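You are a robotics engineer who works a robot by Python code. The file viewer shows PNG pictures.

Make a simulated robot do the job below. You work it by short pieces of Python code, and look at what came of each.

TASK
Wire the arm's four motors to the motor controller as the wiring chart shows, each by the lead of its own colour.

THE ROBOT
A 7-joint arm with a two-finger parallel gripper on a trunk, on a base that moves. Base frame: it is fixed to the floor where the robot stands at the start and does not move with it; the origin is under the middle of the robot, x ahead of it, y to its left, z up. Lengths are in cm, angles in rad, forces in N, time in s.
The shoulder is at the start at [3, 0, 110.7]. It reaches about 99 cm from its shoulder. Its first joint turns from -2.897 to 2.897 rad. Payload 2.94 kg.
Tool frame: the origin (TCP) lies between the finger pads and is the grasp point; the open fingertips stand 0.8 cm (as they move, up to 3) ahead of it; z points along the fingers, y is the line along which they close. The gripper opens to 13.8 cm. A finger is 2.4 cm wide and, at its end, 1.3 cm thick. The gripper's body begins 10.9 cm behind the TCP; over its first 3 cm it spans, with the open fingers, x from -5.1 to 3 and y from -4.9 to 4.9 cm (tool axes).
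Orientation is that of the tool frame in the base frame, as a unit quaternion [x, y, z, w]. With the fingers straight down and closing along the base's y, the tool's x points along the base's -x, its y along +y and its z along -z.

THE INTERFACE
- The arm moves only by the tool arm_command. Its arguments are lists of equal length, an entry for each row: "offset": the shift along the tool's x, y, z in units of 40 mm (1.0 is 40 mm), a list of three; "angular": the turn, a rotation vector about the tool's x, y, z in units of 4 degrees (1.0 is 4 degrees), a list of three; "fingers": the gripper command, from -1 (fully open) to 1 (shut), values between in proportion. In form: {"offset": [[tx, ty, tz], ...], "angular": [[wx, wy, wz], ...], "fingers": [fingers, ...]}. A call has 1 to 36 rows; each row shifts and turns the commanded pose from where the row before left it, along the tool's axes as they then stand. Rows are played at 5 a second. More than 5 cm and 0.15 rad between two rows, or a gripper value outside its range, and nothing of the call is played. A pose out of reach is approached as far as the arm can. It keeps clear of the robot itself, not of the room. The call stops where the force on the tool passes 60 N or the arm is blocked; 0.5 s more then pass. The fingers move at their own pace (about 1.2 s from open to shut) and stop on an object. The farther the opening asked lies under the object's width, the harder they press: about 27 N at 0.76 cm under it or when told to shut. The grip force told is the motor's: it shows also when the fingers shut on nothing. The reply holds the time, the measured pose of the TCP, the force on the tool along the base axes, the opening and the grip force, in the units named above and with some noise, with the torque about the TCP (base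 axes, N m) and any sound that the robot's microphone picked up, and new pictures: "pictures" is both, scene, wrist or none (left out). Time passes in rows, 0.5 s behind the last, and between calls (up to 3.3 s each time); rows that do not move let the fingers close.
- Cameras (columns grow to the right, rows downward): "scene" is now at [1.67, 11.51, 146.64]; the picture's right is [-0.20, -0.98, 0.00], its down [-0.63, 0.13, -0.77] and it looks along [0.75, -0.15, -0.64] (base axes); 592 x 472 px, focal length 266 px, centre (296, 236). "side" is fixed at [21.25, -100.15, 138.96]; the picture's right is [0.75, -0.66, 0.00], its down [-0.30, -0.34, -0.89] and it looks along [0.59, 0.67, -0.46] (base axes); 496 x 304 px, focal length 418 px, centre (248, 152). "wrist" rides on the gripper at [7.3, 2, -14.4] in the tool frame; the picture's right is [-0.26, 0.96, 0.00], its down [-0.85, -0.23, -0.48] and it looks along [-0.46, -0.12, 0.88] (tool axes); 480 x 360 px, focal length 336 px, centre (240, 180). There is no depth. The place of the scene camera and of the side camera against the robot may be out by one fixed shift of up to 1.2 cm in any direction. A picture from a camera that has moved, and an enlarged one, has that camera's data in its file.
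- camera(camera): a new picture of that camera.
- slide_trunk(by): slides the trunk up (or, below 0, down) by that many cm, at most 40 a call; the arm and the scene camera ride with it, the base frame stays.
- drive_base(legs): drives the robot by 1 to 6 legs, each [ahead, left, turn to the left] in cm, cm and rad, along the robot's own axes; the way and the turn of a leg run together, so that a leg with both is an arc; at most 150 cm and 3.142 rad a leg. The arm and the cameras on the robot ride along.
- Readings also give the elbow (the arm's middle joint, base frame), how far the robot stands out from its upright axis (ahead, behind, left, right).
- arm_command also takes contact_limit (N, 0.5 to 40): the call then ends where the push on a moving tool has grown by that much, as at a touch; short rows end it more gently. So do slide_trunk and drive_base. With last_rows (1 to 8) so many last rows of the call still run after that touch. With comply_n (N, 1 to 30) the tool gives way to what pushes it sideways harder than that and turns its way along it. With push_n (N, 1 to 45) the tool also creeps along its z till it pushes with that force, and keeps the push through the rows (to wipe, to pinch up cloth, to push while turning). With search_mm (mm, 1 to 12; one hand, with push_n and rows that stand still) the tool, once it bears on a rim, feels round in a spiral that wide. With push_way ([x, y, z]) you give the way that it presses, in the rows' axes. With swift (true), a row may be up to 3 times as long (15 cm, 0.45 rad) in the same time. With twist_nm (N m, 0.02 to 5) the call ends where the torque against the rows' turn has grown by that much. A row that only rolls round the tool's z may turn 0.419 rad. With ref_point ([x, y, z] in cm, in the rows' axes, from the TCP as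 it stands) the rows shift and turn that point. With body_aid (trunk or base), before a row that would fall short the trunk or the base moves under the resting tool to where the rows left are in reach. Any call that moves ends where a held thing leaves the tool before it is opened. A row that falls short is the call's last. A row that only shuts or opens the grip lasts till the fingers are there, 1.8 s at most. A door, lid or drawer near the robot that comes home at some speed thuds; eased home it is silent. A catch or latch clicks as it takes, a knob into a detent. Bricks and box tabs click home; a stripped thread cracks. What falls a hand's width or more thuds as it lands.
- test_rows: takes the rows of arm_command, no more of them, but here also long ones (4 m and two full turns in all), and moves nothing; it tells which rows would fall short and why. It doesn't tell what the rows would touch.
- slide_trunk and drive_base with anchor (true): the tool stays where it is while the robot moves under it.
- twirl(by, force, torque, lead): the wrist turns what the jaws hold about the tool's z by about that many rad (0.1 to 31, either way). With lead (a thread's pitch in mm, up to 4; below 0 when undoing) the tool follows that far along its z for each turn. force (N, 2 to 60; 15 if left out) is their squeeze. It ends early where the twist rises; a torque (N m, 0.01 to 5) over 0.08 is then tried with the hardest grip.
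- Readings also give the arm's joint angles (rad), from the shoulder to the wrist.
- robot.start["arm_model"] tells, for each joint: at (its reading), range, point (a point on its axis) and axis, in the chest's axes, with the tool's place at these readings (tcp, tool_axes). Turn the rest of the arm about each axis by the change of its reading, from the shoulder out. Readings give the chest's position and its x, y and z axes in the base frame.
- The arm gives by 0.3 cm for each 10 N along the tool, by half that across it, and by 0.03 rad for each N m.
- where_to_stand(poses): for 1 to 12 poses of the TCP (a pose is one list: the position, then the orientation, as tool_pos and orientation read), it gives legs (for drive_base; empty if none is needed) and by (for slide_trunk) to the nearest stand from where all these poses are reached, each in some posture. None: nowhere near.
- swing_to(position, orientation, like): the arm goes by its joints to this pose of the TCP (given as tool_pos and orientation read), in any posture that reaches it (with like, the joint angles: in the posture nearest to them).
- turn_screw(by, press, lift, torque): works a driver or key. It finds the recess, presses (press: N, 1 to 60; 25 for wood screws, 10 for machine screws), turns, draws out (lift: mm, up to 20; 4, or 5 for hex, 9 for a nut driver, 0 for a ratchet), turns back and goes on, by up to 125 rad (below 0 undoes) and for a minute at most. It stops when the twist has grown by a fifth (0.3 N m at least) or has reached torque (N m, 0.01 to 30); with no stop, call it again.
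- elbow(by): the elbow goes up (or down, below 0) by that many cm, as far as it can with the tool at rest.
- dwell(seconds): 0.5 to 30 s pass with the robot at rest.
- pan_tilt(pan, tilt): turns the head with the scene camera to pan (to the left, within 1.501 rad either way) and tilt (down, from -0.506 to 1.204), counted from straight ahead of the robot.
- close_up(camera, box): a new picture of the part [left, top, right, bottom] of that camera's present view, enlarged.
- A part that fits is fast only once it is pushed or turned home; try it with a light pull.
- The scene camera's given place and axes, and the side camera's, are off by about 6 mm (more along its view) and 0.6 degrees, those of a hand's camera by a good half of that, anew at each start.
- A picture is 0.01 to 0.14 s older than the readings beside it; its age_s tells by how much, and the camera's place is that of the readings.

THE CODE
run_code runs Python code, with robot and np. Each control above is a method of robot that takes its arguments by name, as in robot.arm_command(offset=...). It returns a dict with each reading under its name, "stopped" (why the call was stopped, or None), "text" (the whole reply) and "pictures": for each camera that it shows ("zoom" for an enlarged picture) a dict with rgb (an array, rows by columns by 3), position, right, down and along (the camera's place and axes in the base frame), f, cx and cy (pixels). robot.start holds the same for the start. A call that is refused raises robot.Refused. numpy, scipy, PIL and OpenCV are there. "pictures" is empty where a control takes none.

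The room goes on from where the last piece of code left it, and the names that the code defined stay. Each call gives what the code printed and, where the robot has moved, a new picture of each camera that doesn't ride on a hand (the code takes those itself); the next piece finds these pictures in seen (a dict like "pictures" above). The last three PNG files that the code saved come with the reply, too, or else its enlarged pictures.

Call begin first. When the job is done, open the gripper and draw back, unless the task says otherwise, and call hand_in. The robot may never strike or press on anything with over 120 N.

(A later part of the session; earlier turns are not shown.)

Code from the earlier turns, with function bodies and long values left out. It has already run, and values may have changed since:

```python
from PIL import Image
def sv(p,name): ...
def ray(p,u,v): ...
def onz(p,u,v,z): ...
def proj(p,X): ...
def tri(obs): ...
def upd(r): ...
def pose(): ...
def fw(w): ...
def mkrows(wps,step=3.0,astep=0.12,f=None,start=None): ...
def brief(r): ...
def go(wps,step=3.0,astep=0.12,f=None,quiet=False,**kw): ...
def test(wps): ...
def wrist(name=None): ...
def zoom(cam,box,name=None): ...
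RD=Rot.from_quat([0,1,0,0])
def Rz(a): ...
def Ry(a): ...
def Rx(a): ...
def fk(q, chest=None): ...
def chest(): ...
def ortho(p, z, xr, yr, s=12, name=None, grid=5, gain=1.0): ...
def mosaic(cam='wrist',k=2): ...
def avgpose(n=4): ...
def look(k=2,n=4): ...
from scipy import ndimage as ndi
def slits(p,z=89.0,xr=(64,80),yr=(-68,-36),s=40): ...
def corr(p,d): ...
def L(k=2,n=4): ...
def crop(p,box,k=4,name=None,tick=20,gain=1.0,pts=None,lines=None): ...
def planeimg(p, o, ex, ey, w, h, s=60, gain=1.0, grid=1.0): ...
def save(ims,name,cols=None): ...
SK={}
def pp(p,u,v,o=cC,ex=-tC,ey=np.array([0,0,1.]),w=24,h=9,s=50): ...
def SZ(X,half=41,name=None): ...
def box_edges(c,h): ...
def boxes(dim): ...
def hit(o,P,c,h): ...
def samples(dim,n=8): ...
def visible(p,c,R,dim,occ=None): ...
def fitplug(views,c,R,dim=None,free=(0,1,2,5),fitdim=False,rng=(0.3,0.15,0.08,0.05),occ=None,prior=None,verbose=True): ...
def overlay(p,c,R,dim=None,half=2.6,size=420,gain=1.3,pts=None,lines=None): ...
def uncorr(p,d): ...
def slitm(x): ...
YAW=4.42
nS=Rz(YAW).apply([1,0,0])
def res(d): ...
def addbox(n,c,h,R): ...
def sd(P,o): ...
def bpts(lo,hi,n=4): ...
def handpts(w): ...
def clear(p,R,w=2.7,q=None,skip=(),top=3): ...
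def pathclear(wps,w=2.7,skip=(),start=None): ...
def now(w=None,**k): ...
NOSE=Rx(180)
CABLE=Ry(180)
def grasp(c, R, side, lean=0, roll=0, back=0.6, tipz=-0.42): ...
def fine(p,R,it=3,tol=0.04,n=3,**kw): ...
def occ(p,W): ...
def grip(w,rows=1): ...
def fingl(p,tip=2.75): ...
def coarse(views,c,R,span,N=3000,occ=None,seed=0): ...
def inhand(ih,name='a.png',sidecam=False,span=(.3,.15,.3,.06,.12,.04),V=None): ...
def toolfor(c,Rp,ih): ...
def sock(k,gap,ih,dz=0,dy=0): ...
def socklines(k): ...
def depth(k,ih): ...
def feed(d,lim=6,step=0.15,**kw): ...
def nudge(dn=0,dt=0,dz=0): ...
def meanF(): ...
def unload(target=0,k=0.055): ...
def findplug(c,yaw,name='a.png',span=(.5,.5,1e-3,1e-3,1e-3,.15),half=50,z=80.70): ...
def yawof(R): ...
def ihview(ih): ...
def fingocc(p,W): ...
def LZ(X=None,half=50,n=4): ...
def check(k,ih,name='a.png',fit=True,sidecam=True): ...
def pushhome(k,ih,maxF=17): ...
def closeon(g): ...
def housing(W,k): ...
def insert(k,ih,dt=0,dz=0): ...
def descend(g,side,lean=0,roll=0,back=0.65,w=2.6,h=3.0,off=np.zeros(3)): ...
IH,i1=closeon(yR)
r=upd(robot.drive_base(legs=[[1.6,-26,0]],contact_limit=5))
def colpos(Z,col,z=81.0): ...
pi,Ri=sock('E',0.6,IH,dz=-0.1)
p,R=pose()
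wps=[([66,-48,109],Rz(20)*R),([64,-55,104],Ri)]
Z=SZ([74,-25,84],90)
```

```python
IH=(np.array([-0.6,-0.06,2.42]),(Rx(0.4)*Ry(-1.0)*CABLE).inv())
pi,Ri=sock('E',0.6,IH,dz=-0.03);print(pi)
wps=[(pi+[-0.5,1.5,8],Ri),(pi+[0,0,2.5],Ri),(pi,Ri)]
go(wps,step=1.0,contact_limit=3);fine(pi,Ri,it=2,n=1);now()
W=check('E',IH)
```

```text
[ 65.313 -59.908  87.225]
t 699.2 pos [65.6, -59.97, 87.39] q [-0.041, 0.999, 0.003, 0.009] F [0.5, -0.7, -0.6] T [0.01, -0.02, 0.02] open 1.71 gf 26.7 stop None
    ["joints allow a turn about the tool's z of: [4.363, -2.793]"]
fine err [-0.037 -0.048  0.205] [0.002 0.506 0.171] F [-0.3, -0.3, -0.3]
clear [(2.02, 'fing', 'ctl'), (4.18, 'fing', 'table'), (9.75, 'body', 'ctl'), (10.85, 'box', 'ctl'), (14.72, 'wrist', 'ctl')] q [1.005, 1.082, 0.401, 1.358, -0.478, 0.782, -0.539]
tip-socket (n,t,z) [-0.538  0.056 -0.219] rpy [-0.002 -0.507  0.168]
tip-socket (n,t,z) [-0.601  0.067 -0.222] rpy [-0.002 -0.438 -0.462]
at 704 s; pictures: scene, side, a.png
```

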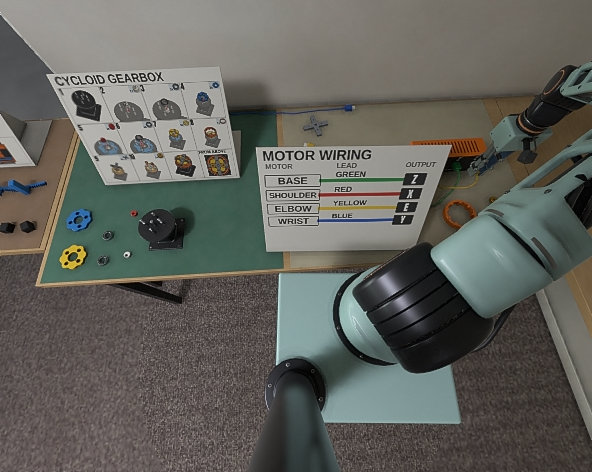

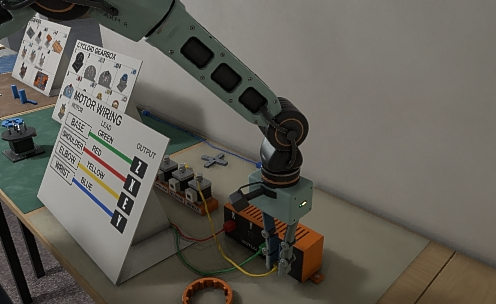

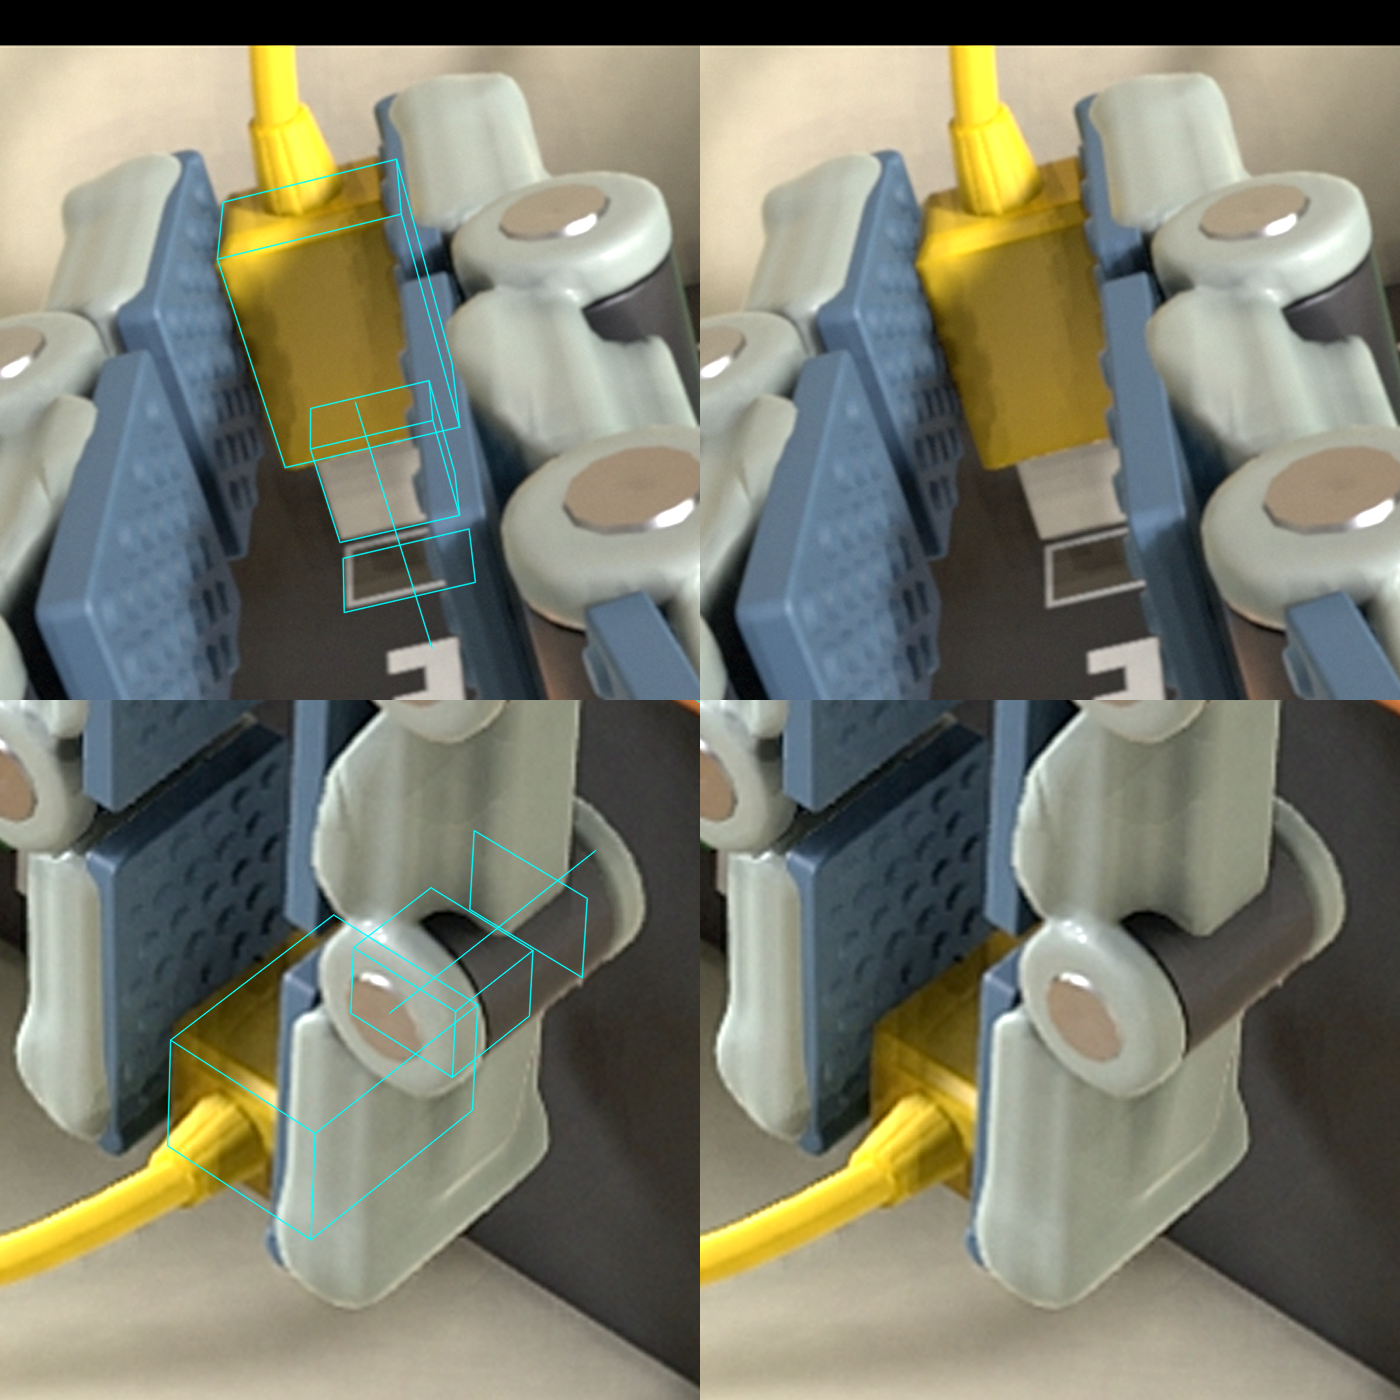

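```python
ok=insert('E',IH,-0.03,0.0);print(ok)
W=check('E',IH,fit=False)
```

```text
tip (n,t,z) [-0.431  0.012 -0.122] F(n,t,z) [-0.399  0.031  0.3  ] ['mean force: [-0.05, 0.23, 0.08]']
t 707.4 pos [66.01, -59.81, 87.18] q [-0.04, 0.999, 0.004, 0.013] F [-0.4, -0.2, -0.9] T [0.01, 0.02, 0.03] open 1.71 gf 27.1 stop stopped in row 4: the force on the tool changed by as much as was asked; the commanded pose now lies on the row's line, as far along as the tool got
    ["joints allow a turn about the tool's z of: [4.363, -2.793]", "stopped in row 4: the force on the tool changed by as much as was asked; the commanded pose now lies on the row's line, as far along as the tool got"]
tip (n,t,z) [ 0.116  0.046 -0.049] F(n,t,z) [ 0.33   0.376 -0.4  ] ['mean force: [0.16, 0.3, -0.49]']
rim [ 0.074  0.175 -0.13 ]
t 711.8 pos [66.09, -59.86, 87.18] q [-0.04, 0.999, 0.004, 0.011] F [-0.4, 0.9, -0.4] T [0.0, -0.01, 0.02] open 1.71 gf 26.6 stop stopped in row 5: the force on the tool changed by as much as was asked; the commanded pose now lies on the row's line, as far along as the tool got
    ["joints allow a turn about the tool's z of: [4.363, -2.793]", "stopped in row 5: the force on the tool changed by as much as was asked; the commanded pose now lies on the row's line, as far along as the tool got"]
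tip (n,t,z) [ 0.19  -0.003 -0.061] F(n,t,z) [-0.429  0.936 -0.3  ] ['mean force: [-0.21, 0.32, 0.04]']
rim [-0.293  0.364  0.26 ]
t 716.8 pos [66.34, -59.92, 87.08] q [-0.04, 0.999, 0.005, 0.011] F [-0.8, -0.6, -0.5] T [-0.02, 0.02, -0.01] open 1.71 gf 27.0 stop stopped in row 7: the force on the tool changed by as much as was asked; the commanded pose now lies on the row's line, as far along as the tool got
    ["joints allow a turn about the tool's z of: [4.363, -2.793]", "stopped in row 7: the force on the tool changed by as much as was asked; the commanded pose now lies on the row's line, as far along as the tool got"]
tip (n,t,z) [ 0.435 -0.082 -0.151] F(n,t,z) [-1.235 -0.406 -0.7  ] ['mean force: [-0.6, -0.05, -0.6]']
NOT ENTERED
False
tip-socket (n,t,z) [ 0.435 -0.082 -0.151] rpy [ 0.008 -0.278  0.168]
at 720 s; pictures: scene, side, a.png
```

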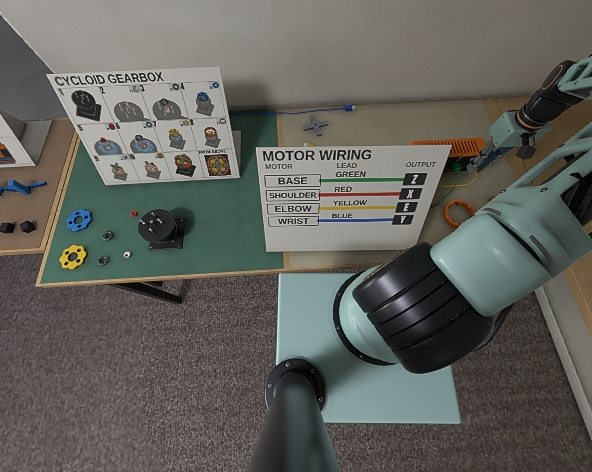

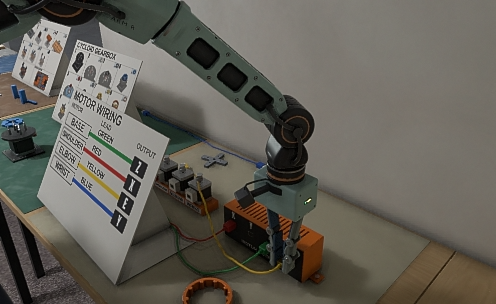

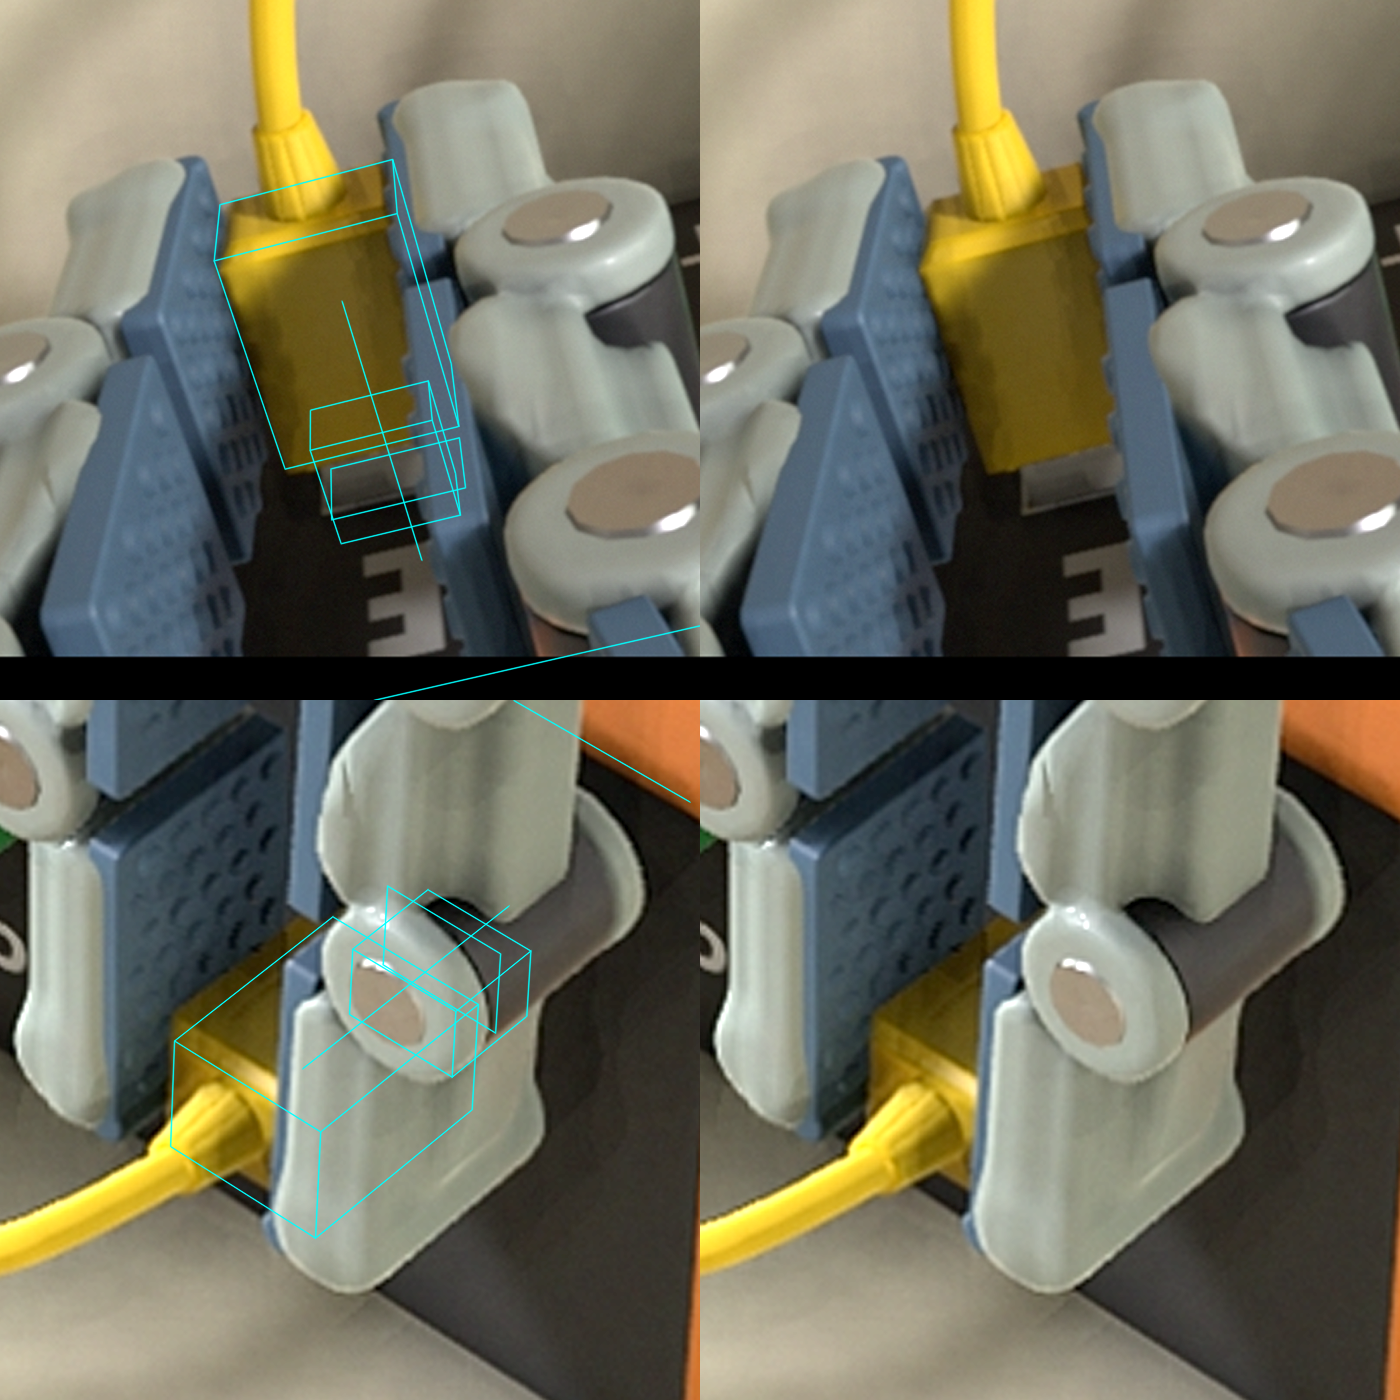

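```python
def finish(k,ih):
    ok=pushhome(k,ih)
    if ok: feed(0.2,8,step=0.1);depth(k,ih);unload(3.0);depth(k,ih);unload();depth(k,ih)
    return ok
print(finish('E',IH))
W=check('E',IH,fit=False)
```

```text
t 721.1 pos [66.35, -59.92, 87.1] q [-0.04, 0.999, 0.005, 0.007] F [-5.1, 1.0, -0.1] T [0.04, 0.17, 0.03] open 1.71 gf 26.7 stop None
    ["joints allow a turn about the tool's z of: [4.363, -2.793]"]
  F [-5.67   1.511  0.6  ]
t 723.0 pos [66.47, -59.84, 87.11] q [-0.039, 0.999, 0.005, 0.006] F [-8.5, 0.4, -0.5] T [-0.02, 0.21, 0.01] open 1.71 gf 26.9 stop None
    ["joints allow a turn about the tool's z of: [4.363, -2.793]"]
  F [-8.215  0.384  0.58 ]
t 724.8 pos [66.68, -59.91, 87.19] q [-0.04, 0.999, 0.005, 0.004] F [-11.2, -0.1, 1.4] T [0.01, 0.26, 0.04] open 1.71 gf 26.6 stop None
    ["joints allow a turn about the tool's z of: [4.363, -2.793]"]
  F [-12.013   0.939   1.25 ]
t 726.8 pos [67.02, -59.8, 87.15] q [-0.039, 0.999, 0.004, 0.004] F [-10.2, 0.9, 0.6] T [0.01, 0.25, 0.02] open 1.71 gf 26.8 stop None
    ["joints allow a turn about the tool's z of: [4.363, -2.793]", 'heard: snap']
  F [-10.73    0.799   0.86 ]
SNAP
tip (n,t,z) [ 1.088 -0.019 -0.131] F(n,t,z) [-11.366   0.879   0.8  ] ['mean force: [-11.07, 0.52, 0.68]']
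t 730.0 pos [67.03, -59.8, 87.16] q [-0.039, 0.999, 0.005, 0.003] F [-14.3, 1.9, 2.0] T [-0.01, 0.29, 0.03] open 1.71 gf 25.9 stop None
    ["joints allow a turn about the tool's z of: [4.363, -2.793]"]
tip (n,t,z) [ 1.093 -0.015 -0.126] F(n,t,z) [-13.92    1.577   1.7  ] ['mean force: [-14.13, 0.49, 1.69]']
F [ 2.756 -2.109 -1.46 ]
tip (n,t,z) [ 1.087 -0.008 -0.125] F(n,t,z) [ 2.837 -2.225 -1.6  ] ['mean force: [2.92, -1.78, -0.97]']
F [-0.752 -0.002  0.09 ]
tip (n,t,z) [ 1.092 -0.002 -0.12 ] F(n,t,z) [-0.751  0.66   0.1  ] ['mean force: [-0.15, -0.17, -0.24]']
True
tip-socket (n,t,z) [ 1.092 -0.002 -0.12 ] rpy [ 0.121 -0.283  0.284]
at 748 s; pictures: scene, side, a.png
```

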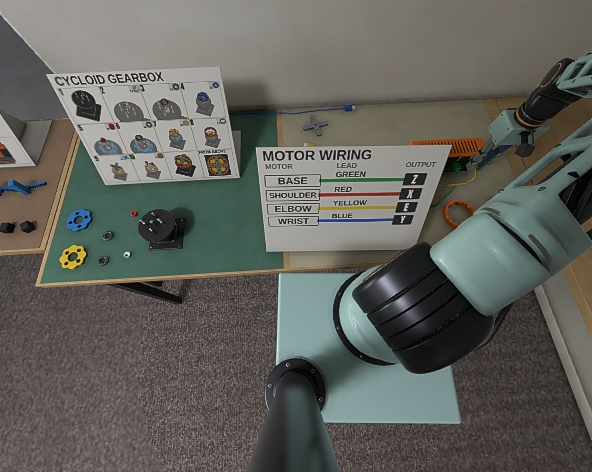

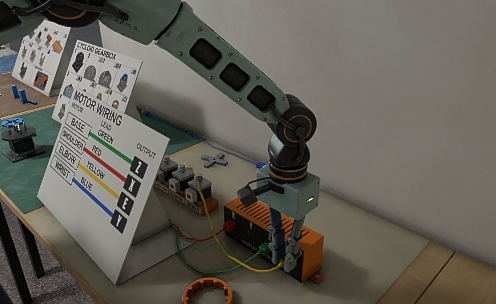

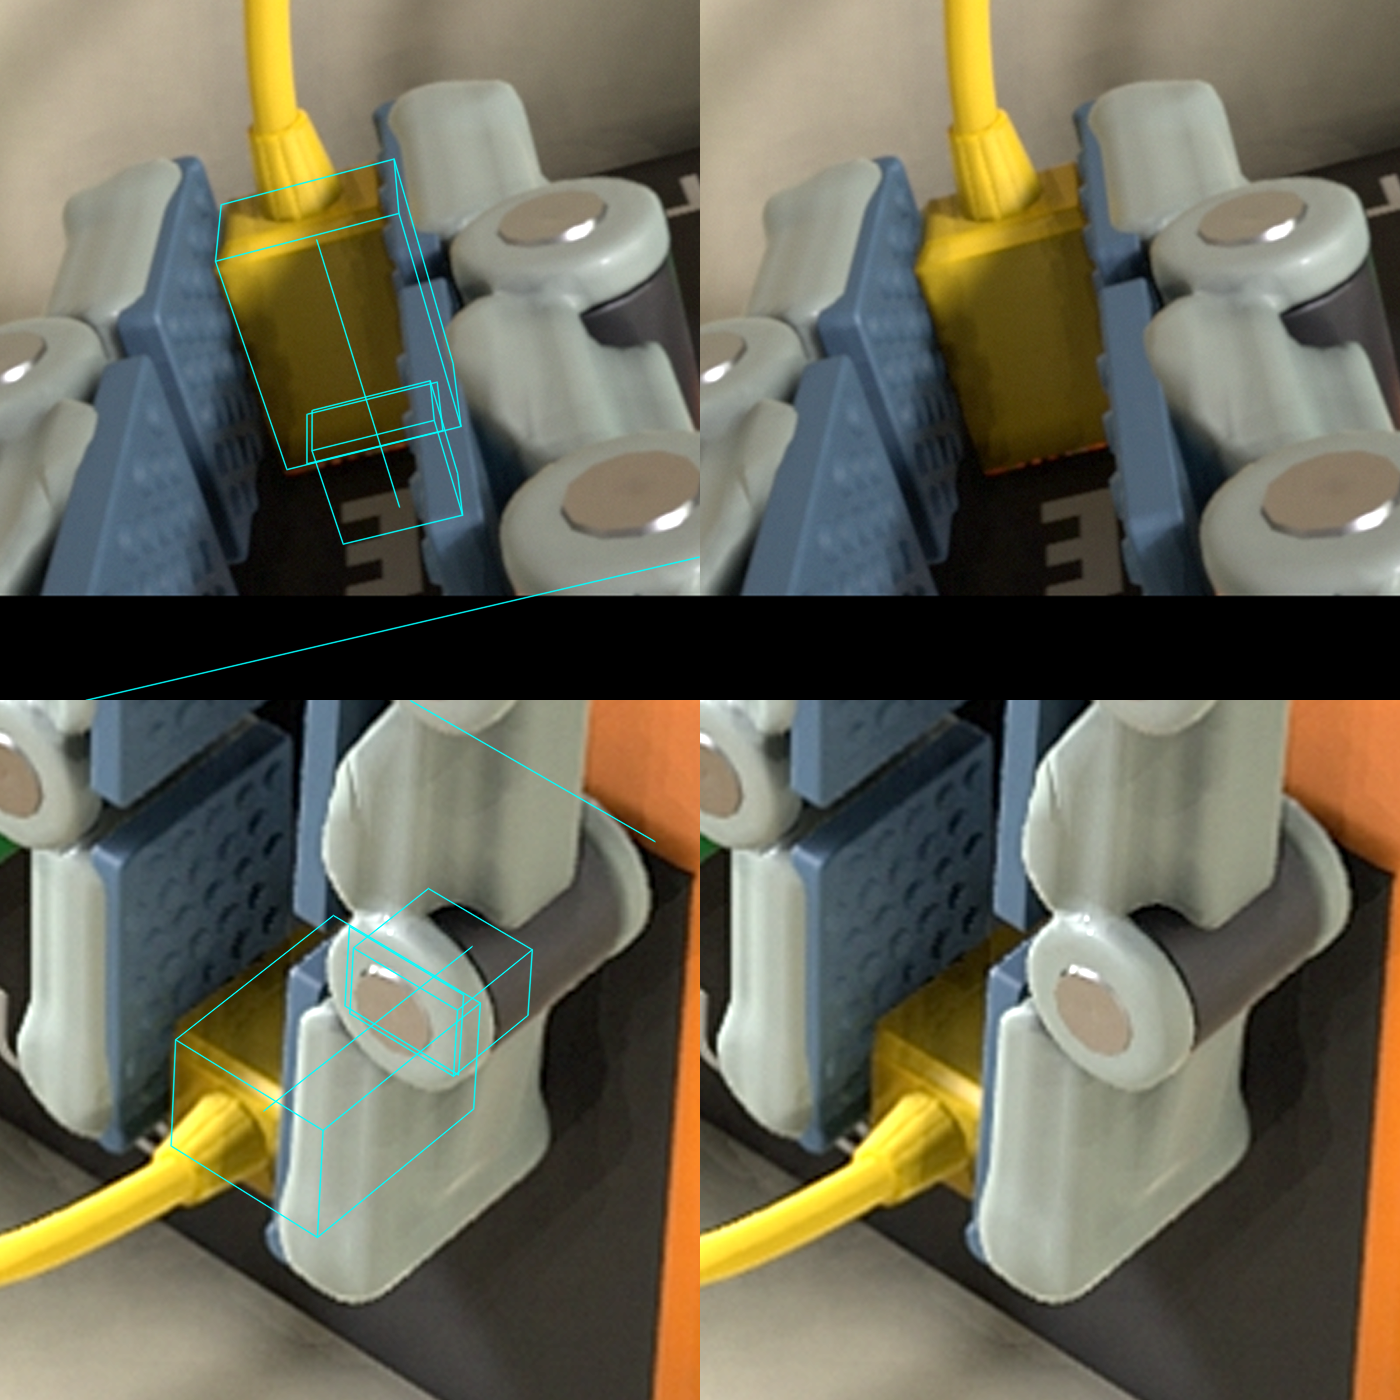

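```python
grip(2.7)
p,R=pose()
wps=[(p+[-0.3,0,3],R),(p+[-0.8,0,8],R),([69,-48,113],Rz(-40)*R),([68,-36,114],Rz(-80)*RD)];pathclear(wps,2.7)
go(wps[:2],step=1,contact_limit=5);go(wps[2:],f=fw(8));
r=upd(robot.elbow(by=10));print(r['joint angles'],r['elbow'],r['stopped'])
r=upd(robot.drive_base(legs=[[-1.3,20,0]])); print(r['robot x, y, heading'],r['tool_pos'],r['stopped'])
r=go([([74,-14,106],Rz(-100)*RD)]);now()
G1=L(2,1);sv(G1,'a.png');ortho(G1,80.7,(55,98),(-50,10),18,'b.png',gain=1.4);
```

```text
t 748.9 pos [67.0, -59.8, 87.12] q [-0.041, 0.999, 0.005, 0.011] F [-0.1, 0.3, 0.1] T [0.0, 0.03, 0.0] open 2.74 gf 0.1 stop None
    ['mean force: [-0.08, -0.1, 0.31]', "joints allow a turn about the tool's z of: [4.363, -2.793]"]
 -> [ 66.7  -59.8   90.12] [(0.6, 'fing', 'ctl'), (5.28, 'fing', 'table'), (10.79, 'body', 'ctl')]
 -> [ 66.2  -59.8   95.12] [(1.08, 'fing', 'ctl'), (8.53, 'fing', 'table'), (14.04, 'body', 'ctl')]
 -> [ 69. -48. 113.] [(5.46, 'fing', 'ctl'), (13.47, 'fing', 'table'), (13.97, 'fing', 'chart')]
 -> [ 68. -36. 114.] [(9.37, 'fing', 'chart'), (14.96, 'fing', 'strutR'), (18.38, 'body', 'chart')]
t 752.5 pos [66.13, -59.93, 95.06] q [-0.041, 0.999, 0.004, 0.011] F [-0.7, 0.6, 0.4] T [-0.01, 0.03, 0.03] open 2.74 gf 0.0 stop None
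    ["joints allow a turn about the tool's z of: [4.363, -2.793]"]
t 756.0 pos [68.1, -35.86, 114.21] q [0.643, 0.766, 0.001, 0.002] F [0.0, -0.4, 0.4] T [0.0, 0.03, -0.02] open 8.0 gf 0.0 stop None
    ["joints allow a turn about the tool's z of: [2.094, -4.887]"]
[0.553, 0.389, 0.271, 1.674, -0.112, 1.089, 1.145] [36.37, -27.29, 154.34] None
[17.22, 0.57, 0.002] [66.81, -16.12, 114.11] None
t 760.4 pos [74.07, -13.95, 105.98] q [0.766, 0.643, -0.001, 0.0] F [0.6, 0.0, 0.5] T [0.0, 0.03, -0.01] open 8.0 gf 0.1 stop None
    ["joints allow a turn about the tool's z of: [2.094, -5.236]"]
clear [(11.17, 'fing', 'chart'), (13.69, 'fing', 'pSHOULDER'), (13.87, 'fing', 'pBASE'), (15.27, 'fing', 'pELBOW'), (15.77, 'body', 'chart')] q [0.377, 0.648, 0.169, 1.497, -0.122, 1.007, 1.573]
at 761 s; pictures: scene, side, a.png, b.png
```

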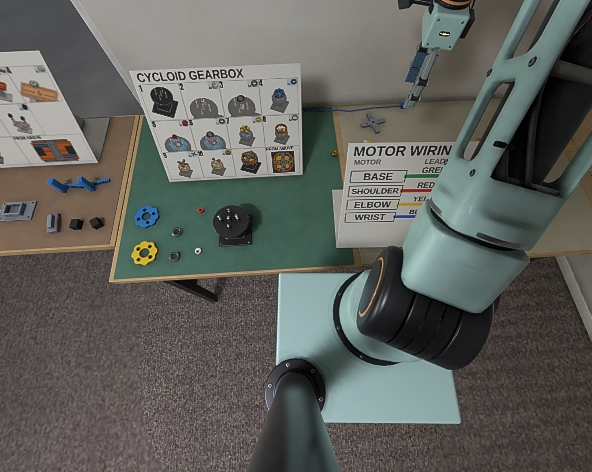

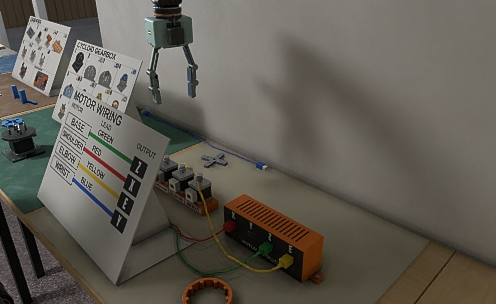

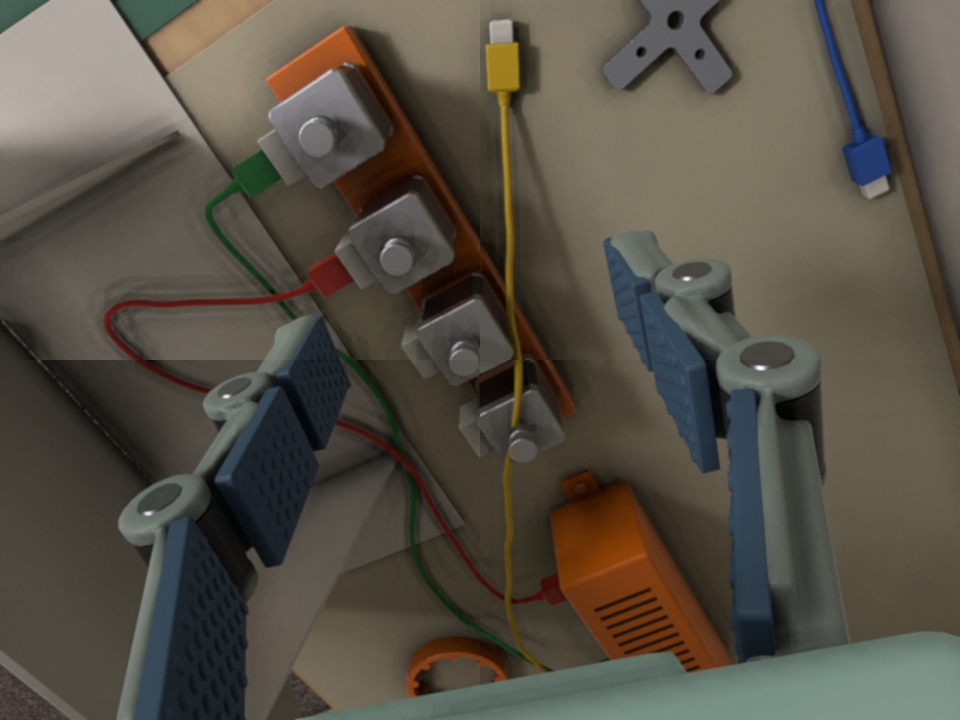

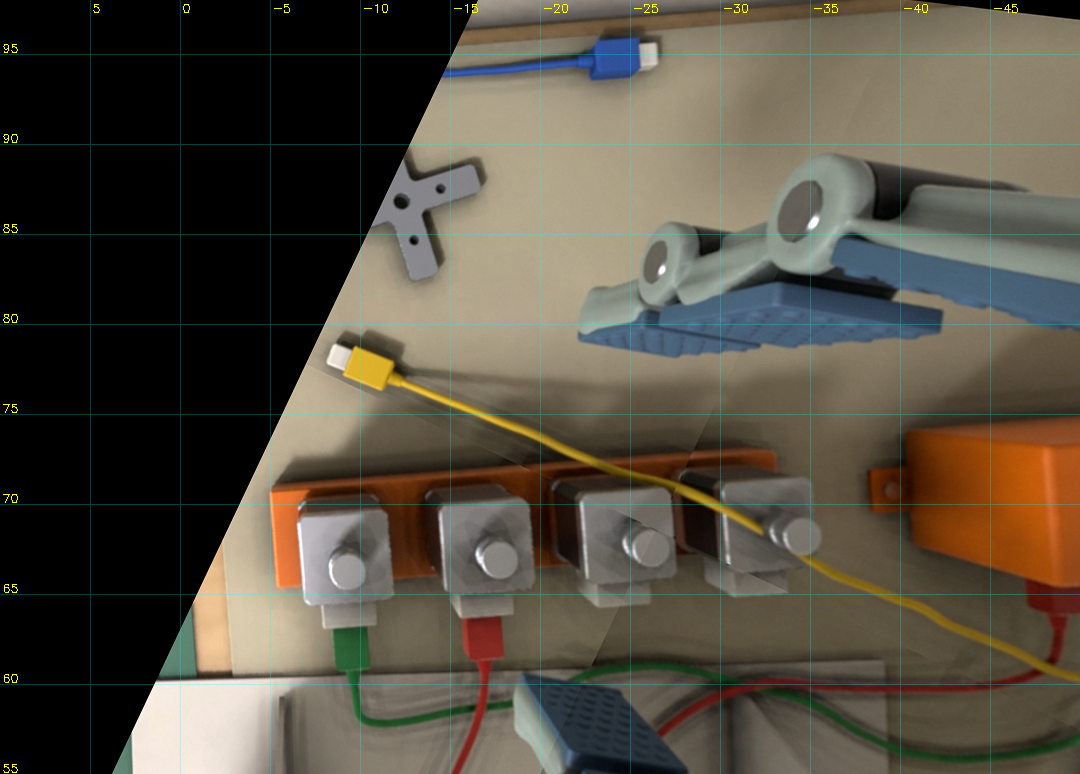

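```python
yL=(np.array([77.55,-10.5,80.7]),Rz(68));pg,Rg=grasp(*yL,NOSE,lean=4)
pi,Ri=grasp(SK['ELBOW']-2.8*nS,Rz(YAW),NOSE,lean=4)
wps=[(pg+[0,0,12],Rg),(pg+[0,0,7],Rg)];pathclear(wps+[(pg,Rg)],3)
test(wps+[(pg,Rg),([76,-12,95],Rg),([72,-19,112],Rz(-30)*Rg),([63.5,-20,114],Ri),(pi,Ri)])
go(wps,f=fw(3.4),step=1.5,contact_limit=6);now()
yL=findplug(yL[0],68);Wa=LZ(yL[0],n=1)
c,R=coarse([Wa,G1],*yL,(.2,.2,.2,.1,.15,.03),occ=occ);g=fitplug([Wa,G1],c,R,free=range(6),occ=occ,rng=(.05,.04));save([overlay(Wa,*g),overlay(G1,*g)],'b.png')
```

```text
-> [ 77.397 -10.878  95.023] [(5.95, 'fing', 'pBASE'), (6.5, 'fing', 'mBASE'), (6.5, 'fing', 'pSHOULDER')]
 -> [ 77.397 -10.878  90.023] [(3.4, 'fing', 'mBASE'), (3.84, 'fing', 'mSHOULDER'), (4.38, 'fing', 'pBASE')]
 -> [ 77.397 -10.878  83.023] [(0.14, 'fing', 'table'), (2.54, 'fing', 'mBASE'), (2.99, 'fing', 'mbase')]
every row is in reach
t 768.1 pos [77.25, -10.77, 89.86] q [0.828, 0.56, -0.027, 0.02] F [-0.6, 0.1, -0.6] T [-0.02, 0.01, 0.01] open 3.39 gf 0.1 stop None
    ["joints allow a turn about the tool's z of: [1.745, -5.411]"]
clear [(3.05, 'fing', 'mBASE'), (3.67, 'fing', 'mSHOULDER'), (3.98, 'fing', 'pBASE'), (5.33, 'fing', 'pSHOULDER'), (6.21, 'fing', 'mbase')] q [0.206, 0.969, 0.061, 1.407, -0.164, 0.785, 1.901]
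fit [ 77.571 -10.464  80.7  ] rpy [ 0.     0.    68.193] n 137 med 0.008980258635468835 
in tool [1.005 0.162 9.071]
fit [ 77.563 -10.457  80.761] rpy [-2.772  2.394 68.249] n 217 med 0.008616867886857003
at 771 s; pictures: scene, side, a.png, b.png
```

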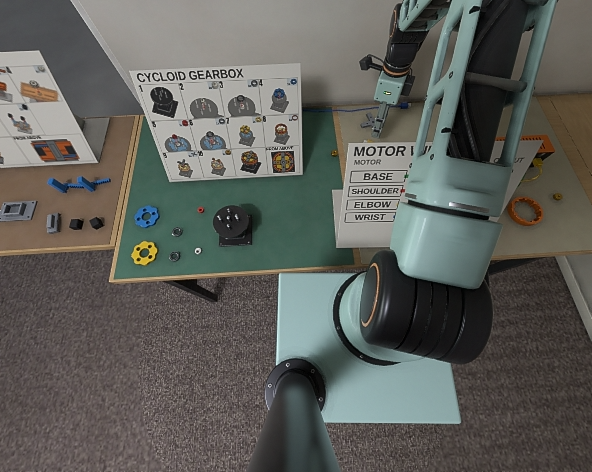

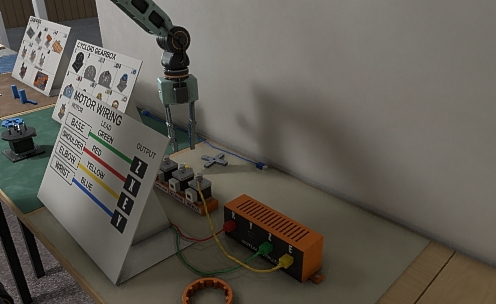

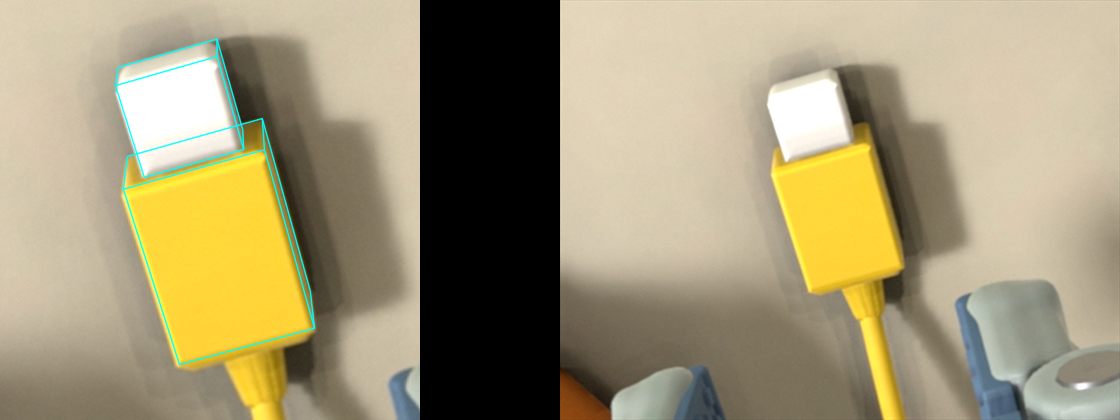

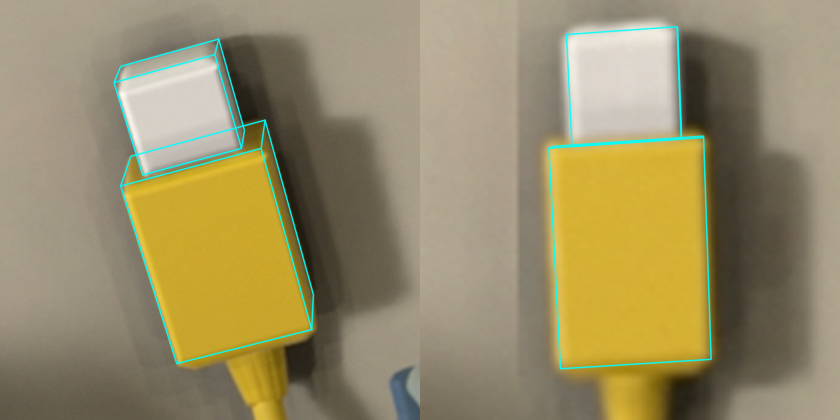

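```python
yL=descend(yL,NOSE,lean=4,back=0.65)
IH,i1=closeon(yL)
p,R=pose();pi,Ri=sock('ELBOW',0.6,IH,dz=-0.03);print(pi)
wps=[(p+[0,-0.5,4],R),([76,-12.5,95],R),([73,-17,106],Rz(-15)*R),([70,-20,113],Rz(-35)*R)];pathclear(wps,1.7)
go(wps,step=1.2,contact_limit=3);now()
save([i1,ihview(IH)],'a.png');Z=SZ([68,-28,92],80);crop(Z,[0,0,496,304],2,'b.png',tick=0,gain=1.6);
```

```text
fit [ 77.417 -10.592  80.7  ] rpy [ 0.     0.    68.201] n 137 med 0.008666718384175485 
in tool [ 0.602 -0.258  5.583]
t 777.3 pos [77.26, -11.11, 83.17] q [0.827, 0.561, -0.027, 0.021] F [0.4, -1.0, 0.1] T [0.01, -0.05, 0.03] open 2.59 gf 0.2 stop stopped in row 10: the force on the tool changed by as much as was asked; the commanded pose now lies on the row's line, as far along as the tool got
    ["joints allow a turn about the tool's z of: [1.745, -5.411]", "stopped in row 10: the force on the tool changed by as much as was asked; the commanded pose now lies on the row's line, as far along as the tool got"]
fit [ 77.567 -10.389  80.7  ] rpy [ 0.     0.    68.145] n 129 med 0.011025511644959237 
in tool [0.941 0.012 2.411]
t 781.4 pos [77.29, -11.05, 83.29] q [0.827, 0.561, -0.027, 0.021] F [0.4, -0.6, 0.4] T [-0.03, 0.0, 0.02] open 1.94 gf 0.4 stop None
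    ['mean force: [-0.08, -0.02, 0.02]', "joints allow a turn about the tool's z of: [1.745, -5.411]"]
t 782.2 pos [77.29, -11.05, 83.29] q [0.827, 0.561, -0.027, 0.021] F [0.5, -0.8, -0.3] T [0.0, -0.01, 0.01] open 1.71 gf 26.9 stop None
    ['mean force: [-0.03, 0.35, 0.0]', "joints allow a turn about the tool's z of: [1.745, -5.411]"]
fit [ 77.57  -10.573  80.701] rpy [-0.013  0.069 68.209] n 112 med 0.008135685596117607 
in hand [ 0.889 -0.04   2.535] [0.722 0.072 2.546] [-179.751    3.843    0.102]
[ 62.683 -22.555  87.403]
 -> [ 77.29 -11.55  87.29] [(1.74, 'fing', 'table'), (3.06, 'fing', 'mBASE'), (3.34, 'fing', 'mSHOULDER')]
 -> [ 76.  -12.5  95. ] [(3.37, 'fing', 'mSHOULDER'), (3.69, 'fing', 'mBASE'), (4.53, 'fing', 'pSHOULDER')]
 -> [ 73. -17. 106.] [(5.65, 'fing', 'pSHOULDER'), (6.47, 'fing', 'pBASE'), (6.83, 'fing', 'mSHOULDER')]
 -> [ 70. -20. 113.] [(11.67, 'fing', 'chart'), (14.92, 'fing', 'pSHOULDER'), (15.1, 'cam', 'wall')]
t 796.7 pos [69.93, -19.87, 113.0] q [0.957, 0.287, -0.031, 0.014] F [0.0, 0.9, 0.2] T [0.01, 0.01, 0.04] open 1.71 gf 27.1 stop None
    ["joints allow a turn about the tool's z of: [1.571, -5.76]"]
clear [(11.61, 'fing', 'chart'), (16.8, 'cam', 'wall'), (19.24, 'body', 'chart'), (19.34, 'fing', 'strutR'), (20.26, 'box', 'chart')] q [0.286, 0.536, -0.106, 1.468, -0.009, 1.173, 2.187]
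at 797 s; pictures: scene, side, a.png, b.png
```

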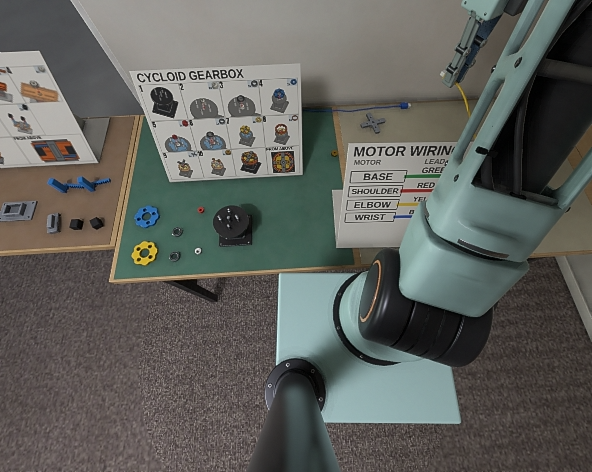

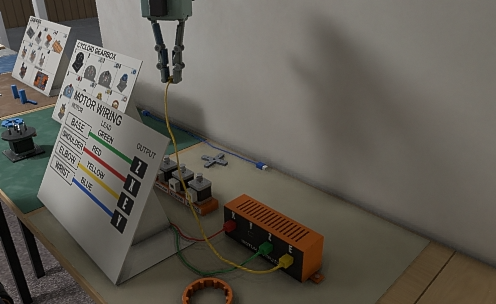

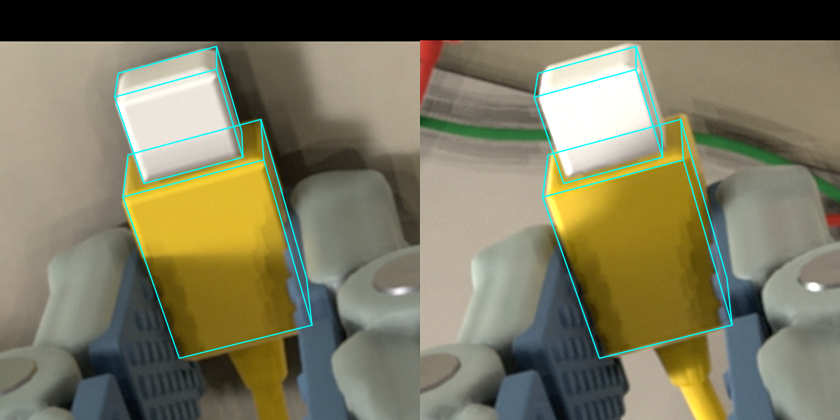

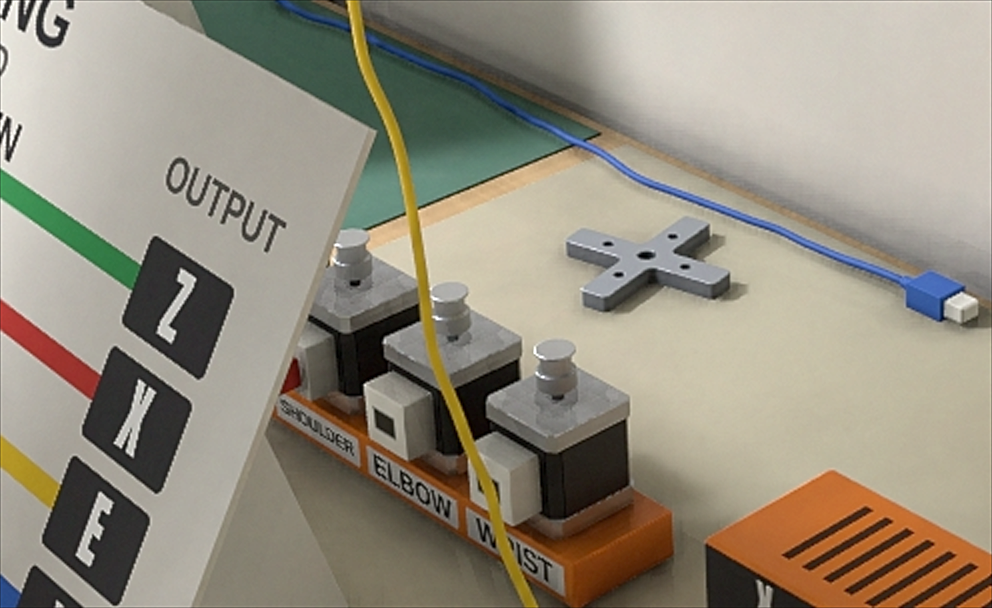

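```python
wps=[([63.5,-20,113],Ri),([63,-19,102],Ri),(pi+[0.3,1.5,7],Ri),(pi+[0,0,2.5],Ri),(pi,Ri)];pathclear(wps,1.7);test(wps)
go(wps,step=1.0,contact_limit=3.5);fine(pi,Ri,it=2,n=1);now()
W=check('ELBOW',IH);Image.fromarray(housing(W,'ELBOW')).save('b.png')
```

```text
-> [ 63.5 -20.  113. ] [(6.36, 'fing', 'chart'), (14.35, 'fing', 'strutR'), (16.92, 'fing', 'strutL')]
 -> [ 63. -19. 102.] [(4.92, 'fing', 'chart'), (7.28, 'body', 'chart'), (7.63, 'box', 'chart')]
 -> [ 62.983 -21.055  94.403] [(1.86, 'box', 'chart'), (3.65, 'body', 'chart'), (5.07, 'fing', 'chart')]
 -> [ 62.683 -22.555  89.903] [(1.86, 'box', 'chart'), (2.53, 'fing', 'hELBOW'), (3.69, 'body', 'chart')]
 -> [ 62.683 -22.555  87.403] [(2.04, 'box', 'chart'), (2.21, 'fing', 'hELBOW'), (3.41, 'fing', 'mELBOW')]
every row is in reach
t 810.6 pos [62.86, -22.62, 87.5] q [0.999, 0.041, -0.035, 0.003] F [1.0, 0.3, 0.3] T [-0.03, 0.03, -0.04] open 1.71 gf 27.2 stop None
    ["joints allow a turn about the tool's z of: [1.222, -6.283]"]
fine err [ 0.063 -0.205 -0.027] [-0.037 -0.167  0.187] F [0.7, 0.1, 0.6]
clear [(2.25, 'fing', 'hELBOW'), (2.55, 'box', 'chart'), (3.45, 'fing', 'mELBOW'), (3.46, 'fing', 'hSHOULDER'), (3.58, 'wrist', 'chart')] q [0.368, 0.857, -0.138, 1.782, 0.131, 0.562, 2.487]
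tip-socket (n,t,z) [-0.642  0.211  0.005] rpy [ 0.049 -0.166  0.185]
tip-socket (n,t,z) [-0.39   0.103  0.005] rpy [ 0.111 -0.156  0.331]
at 815 s; pictures: scene, side, a.png, b.png
```

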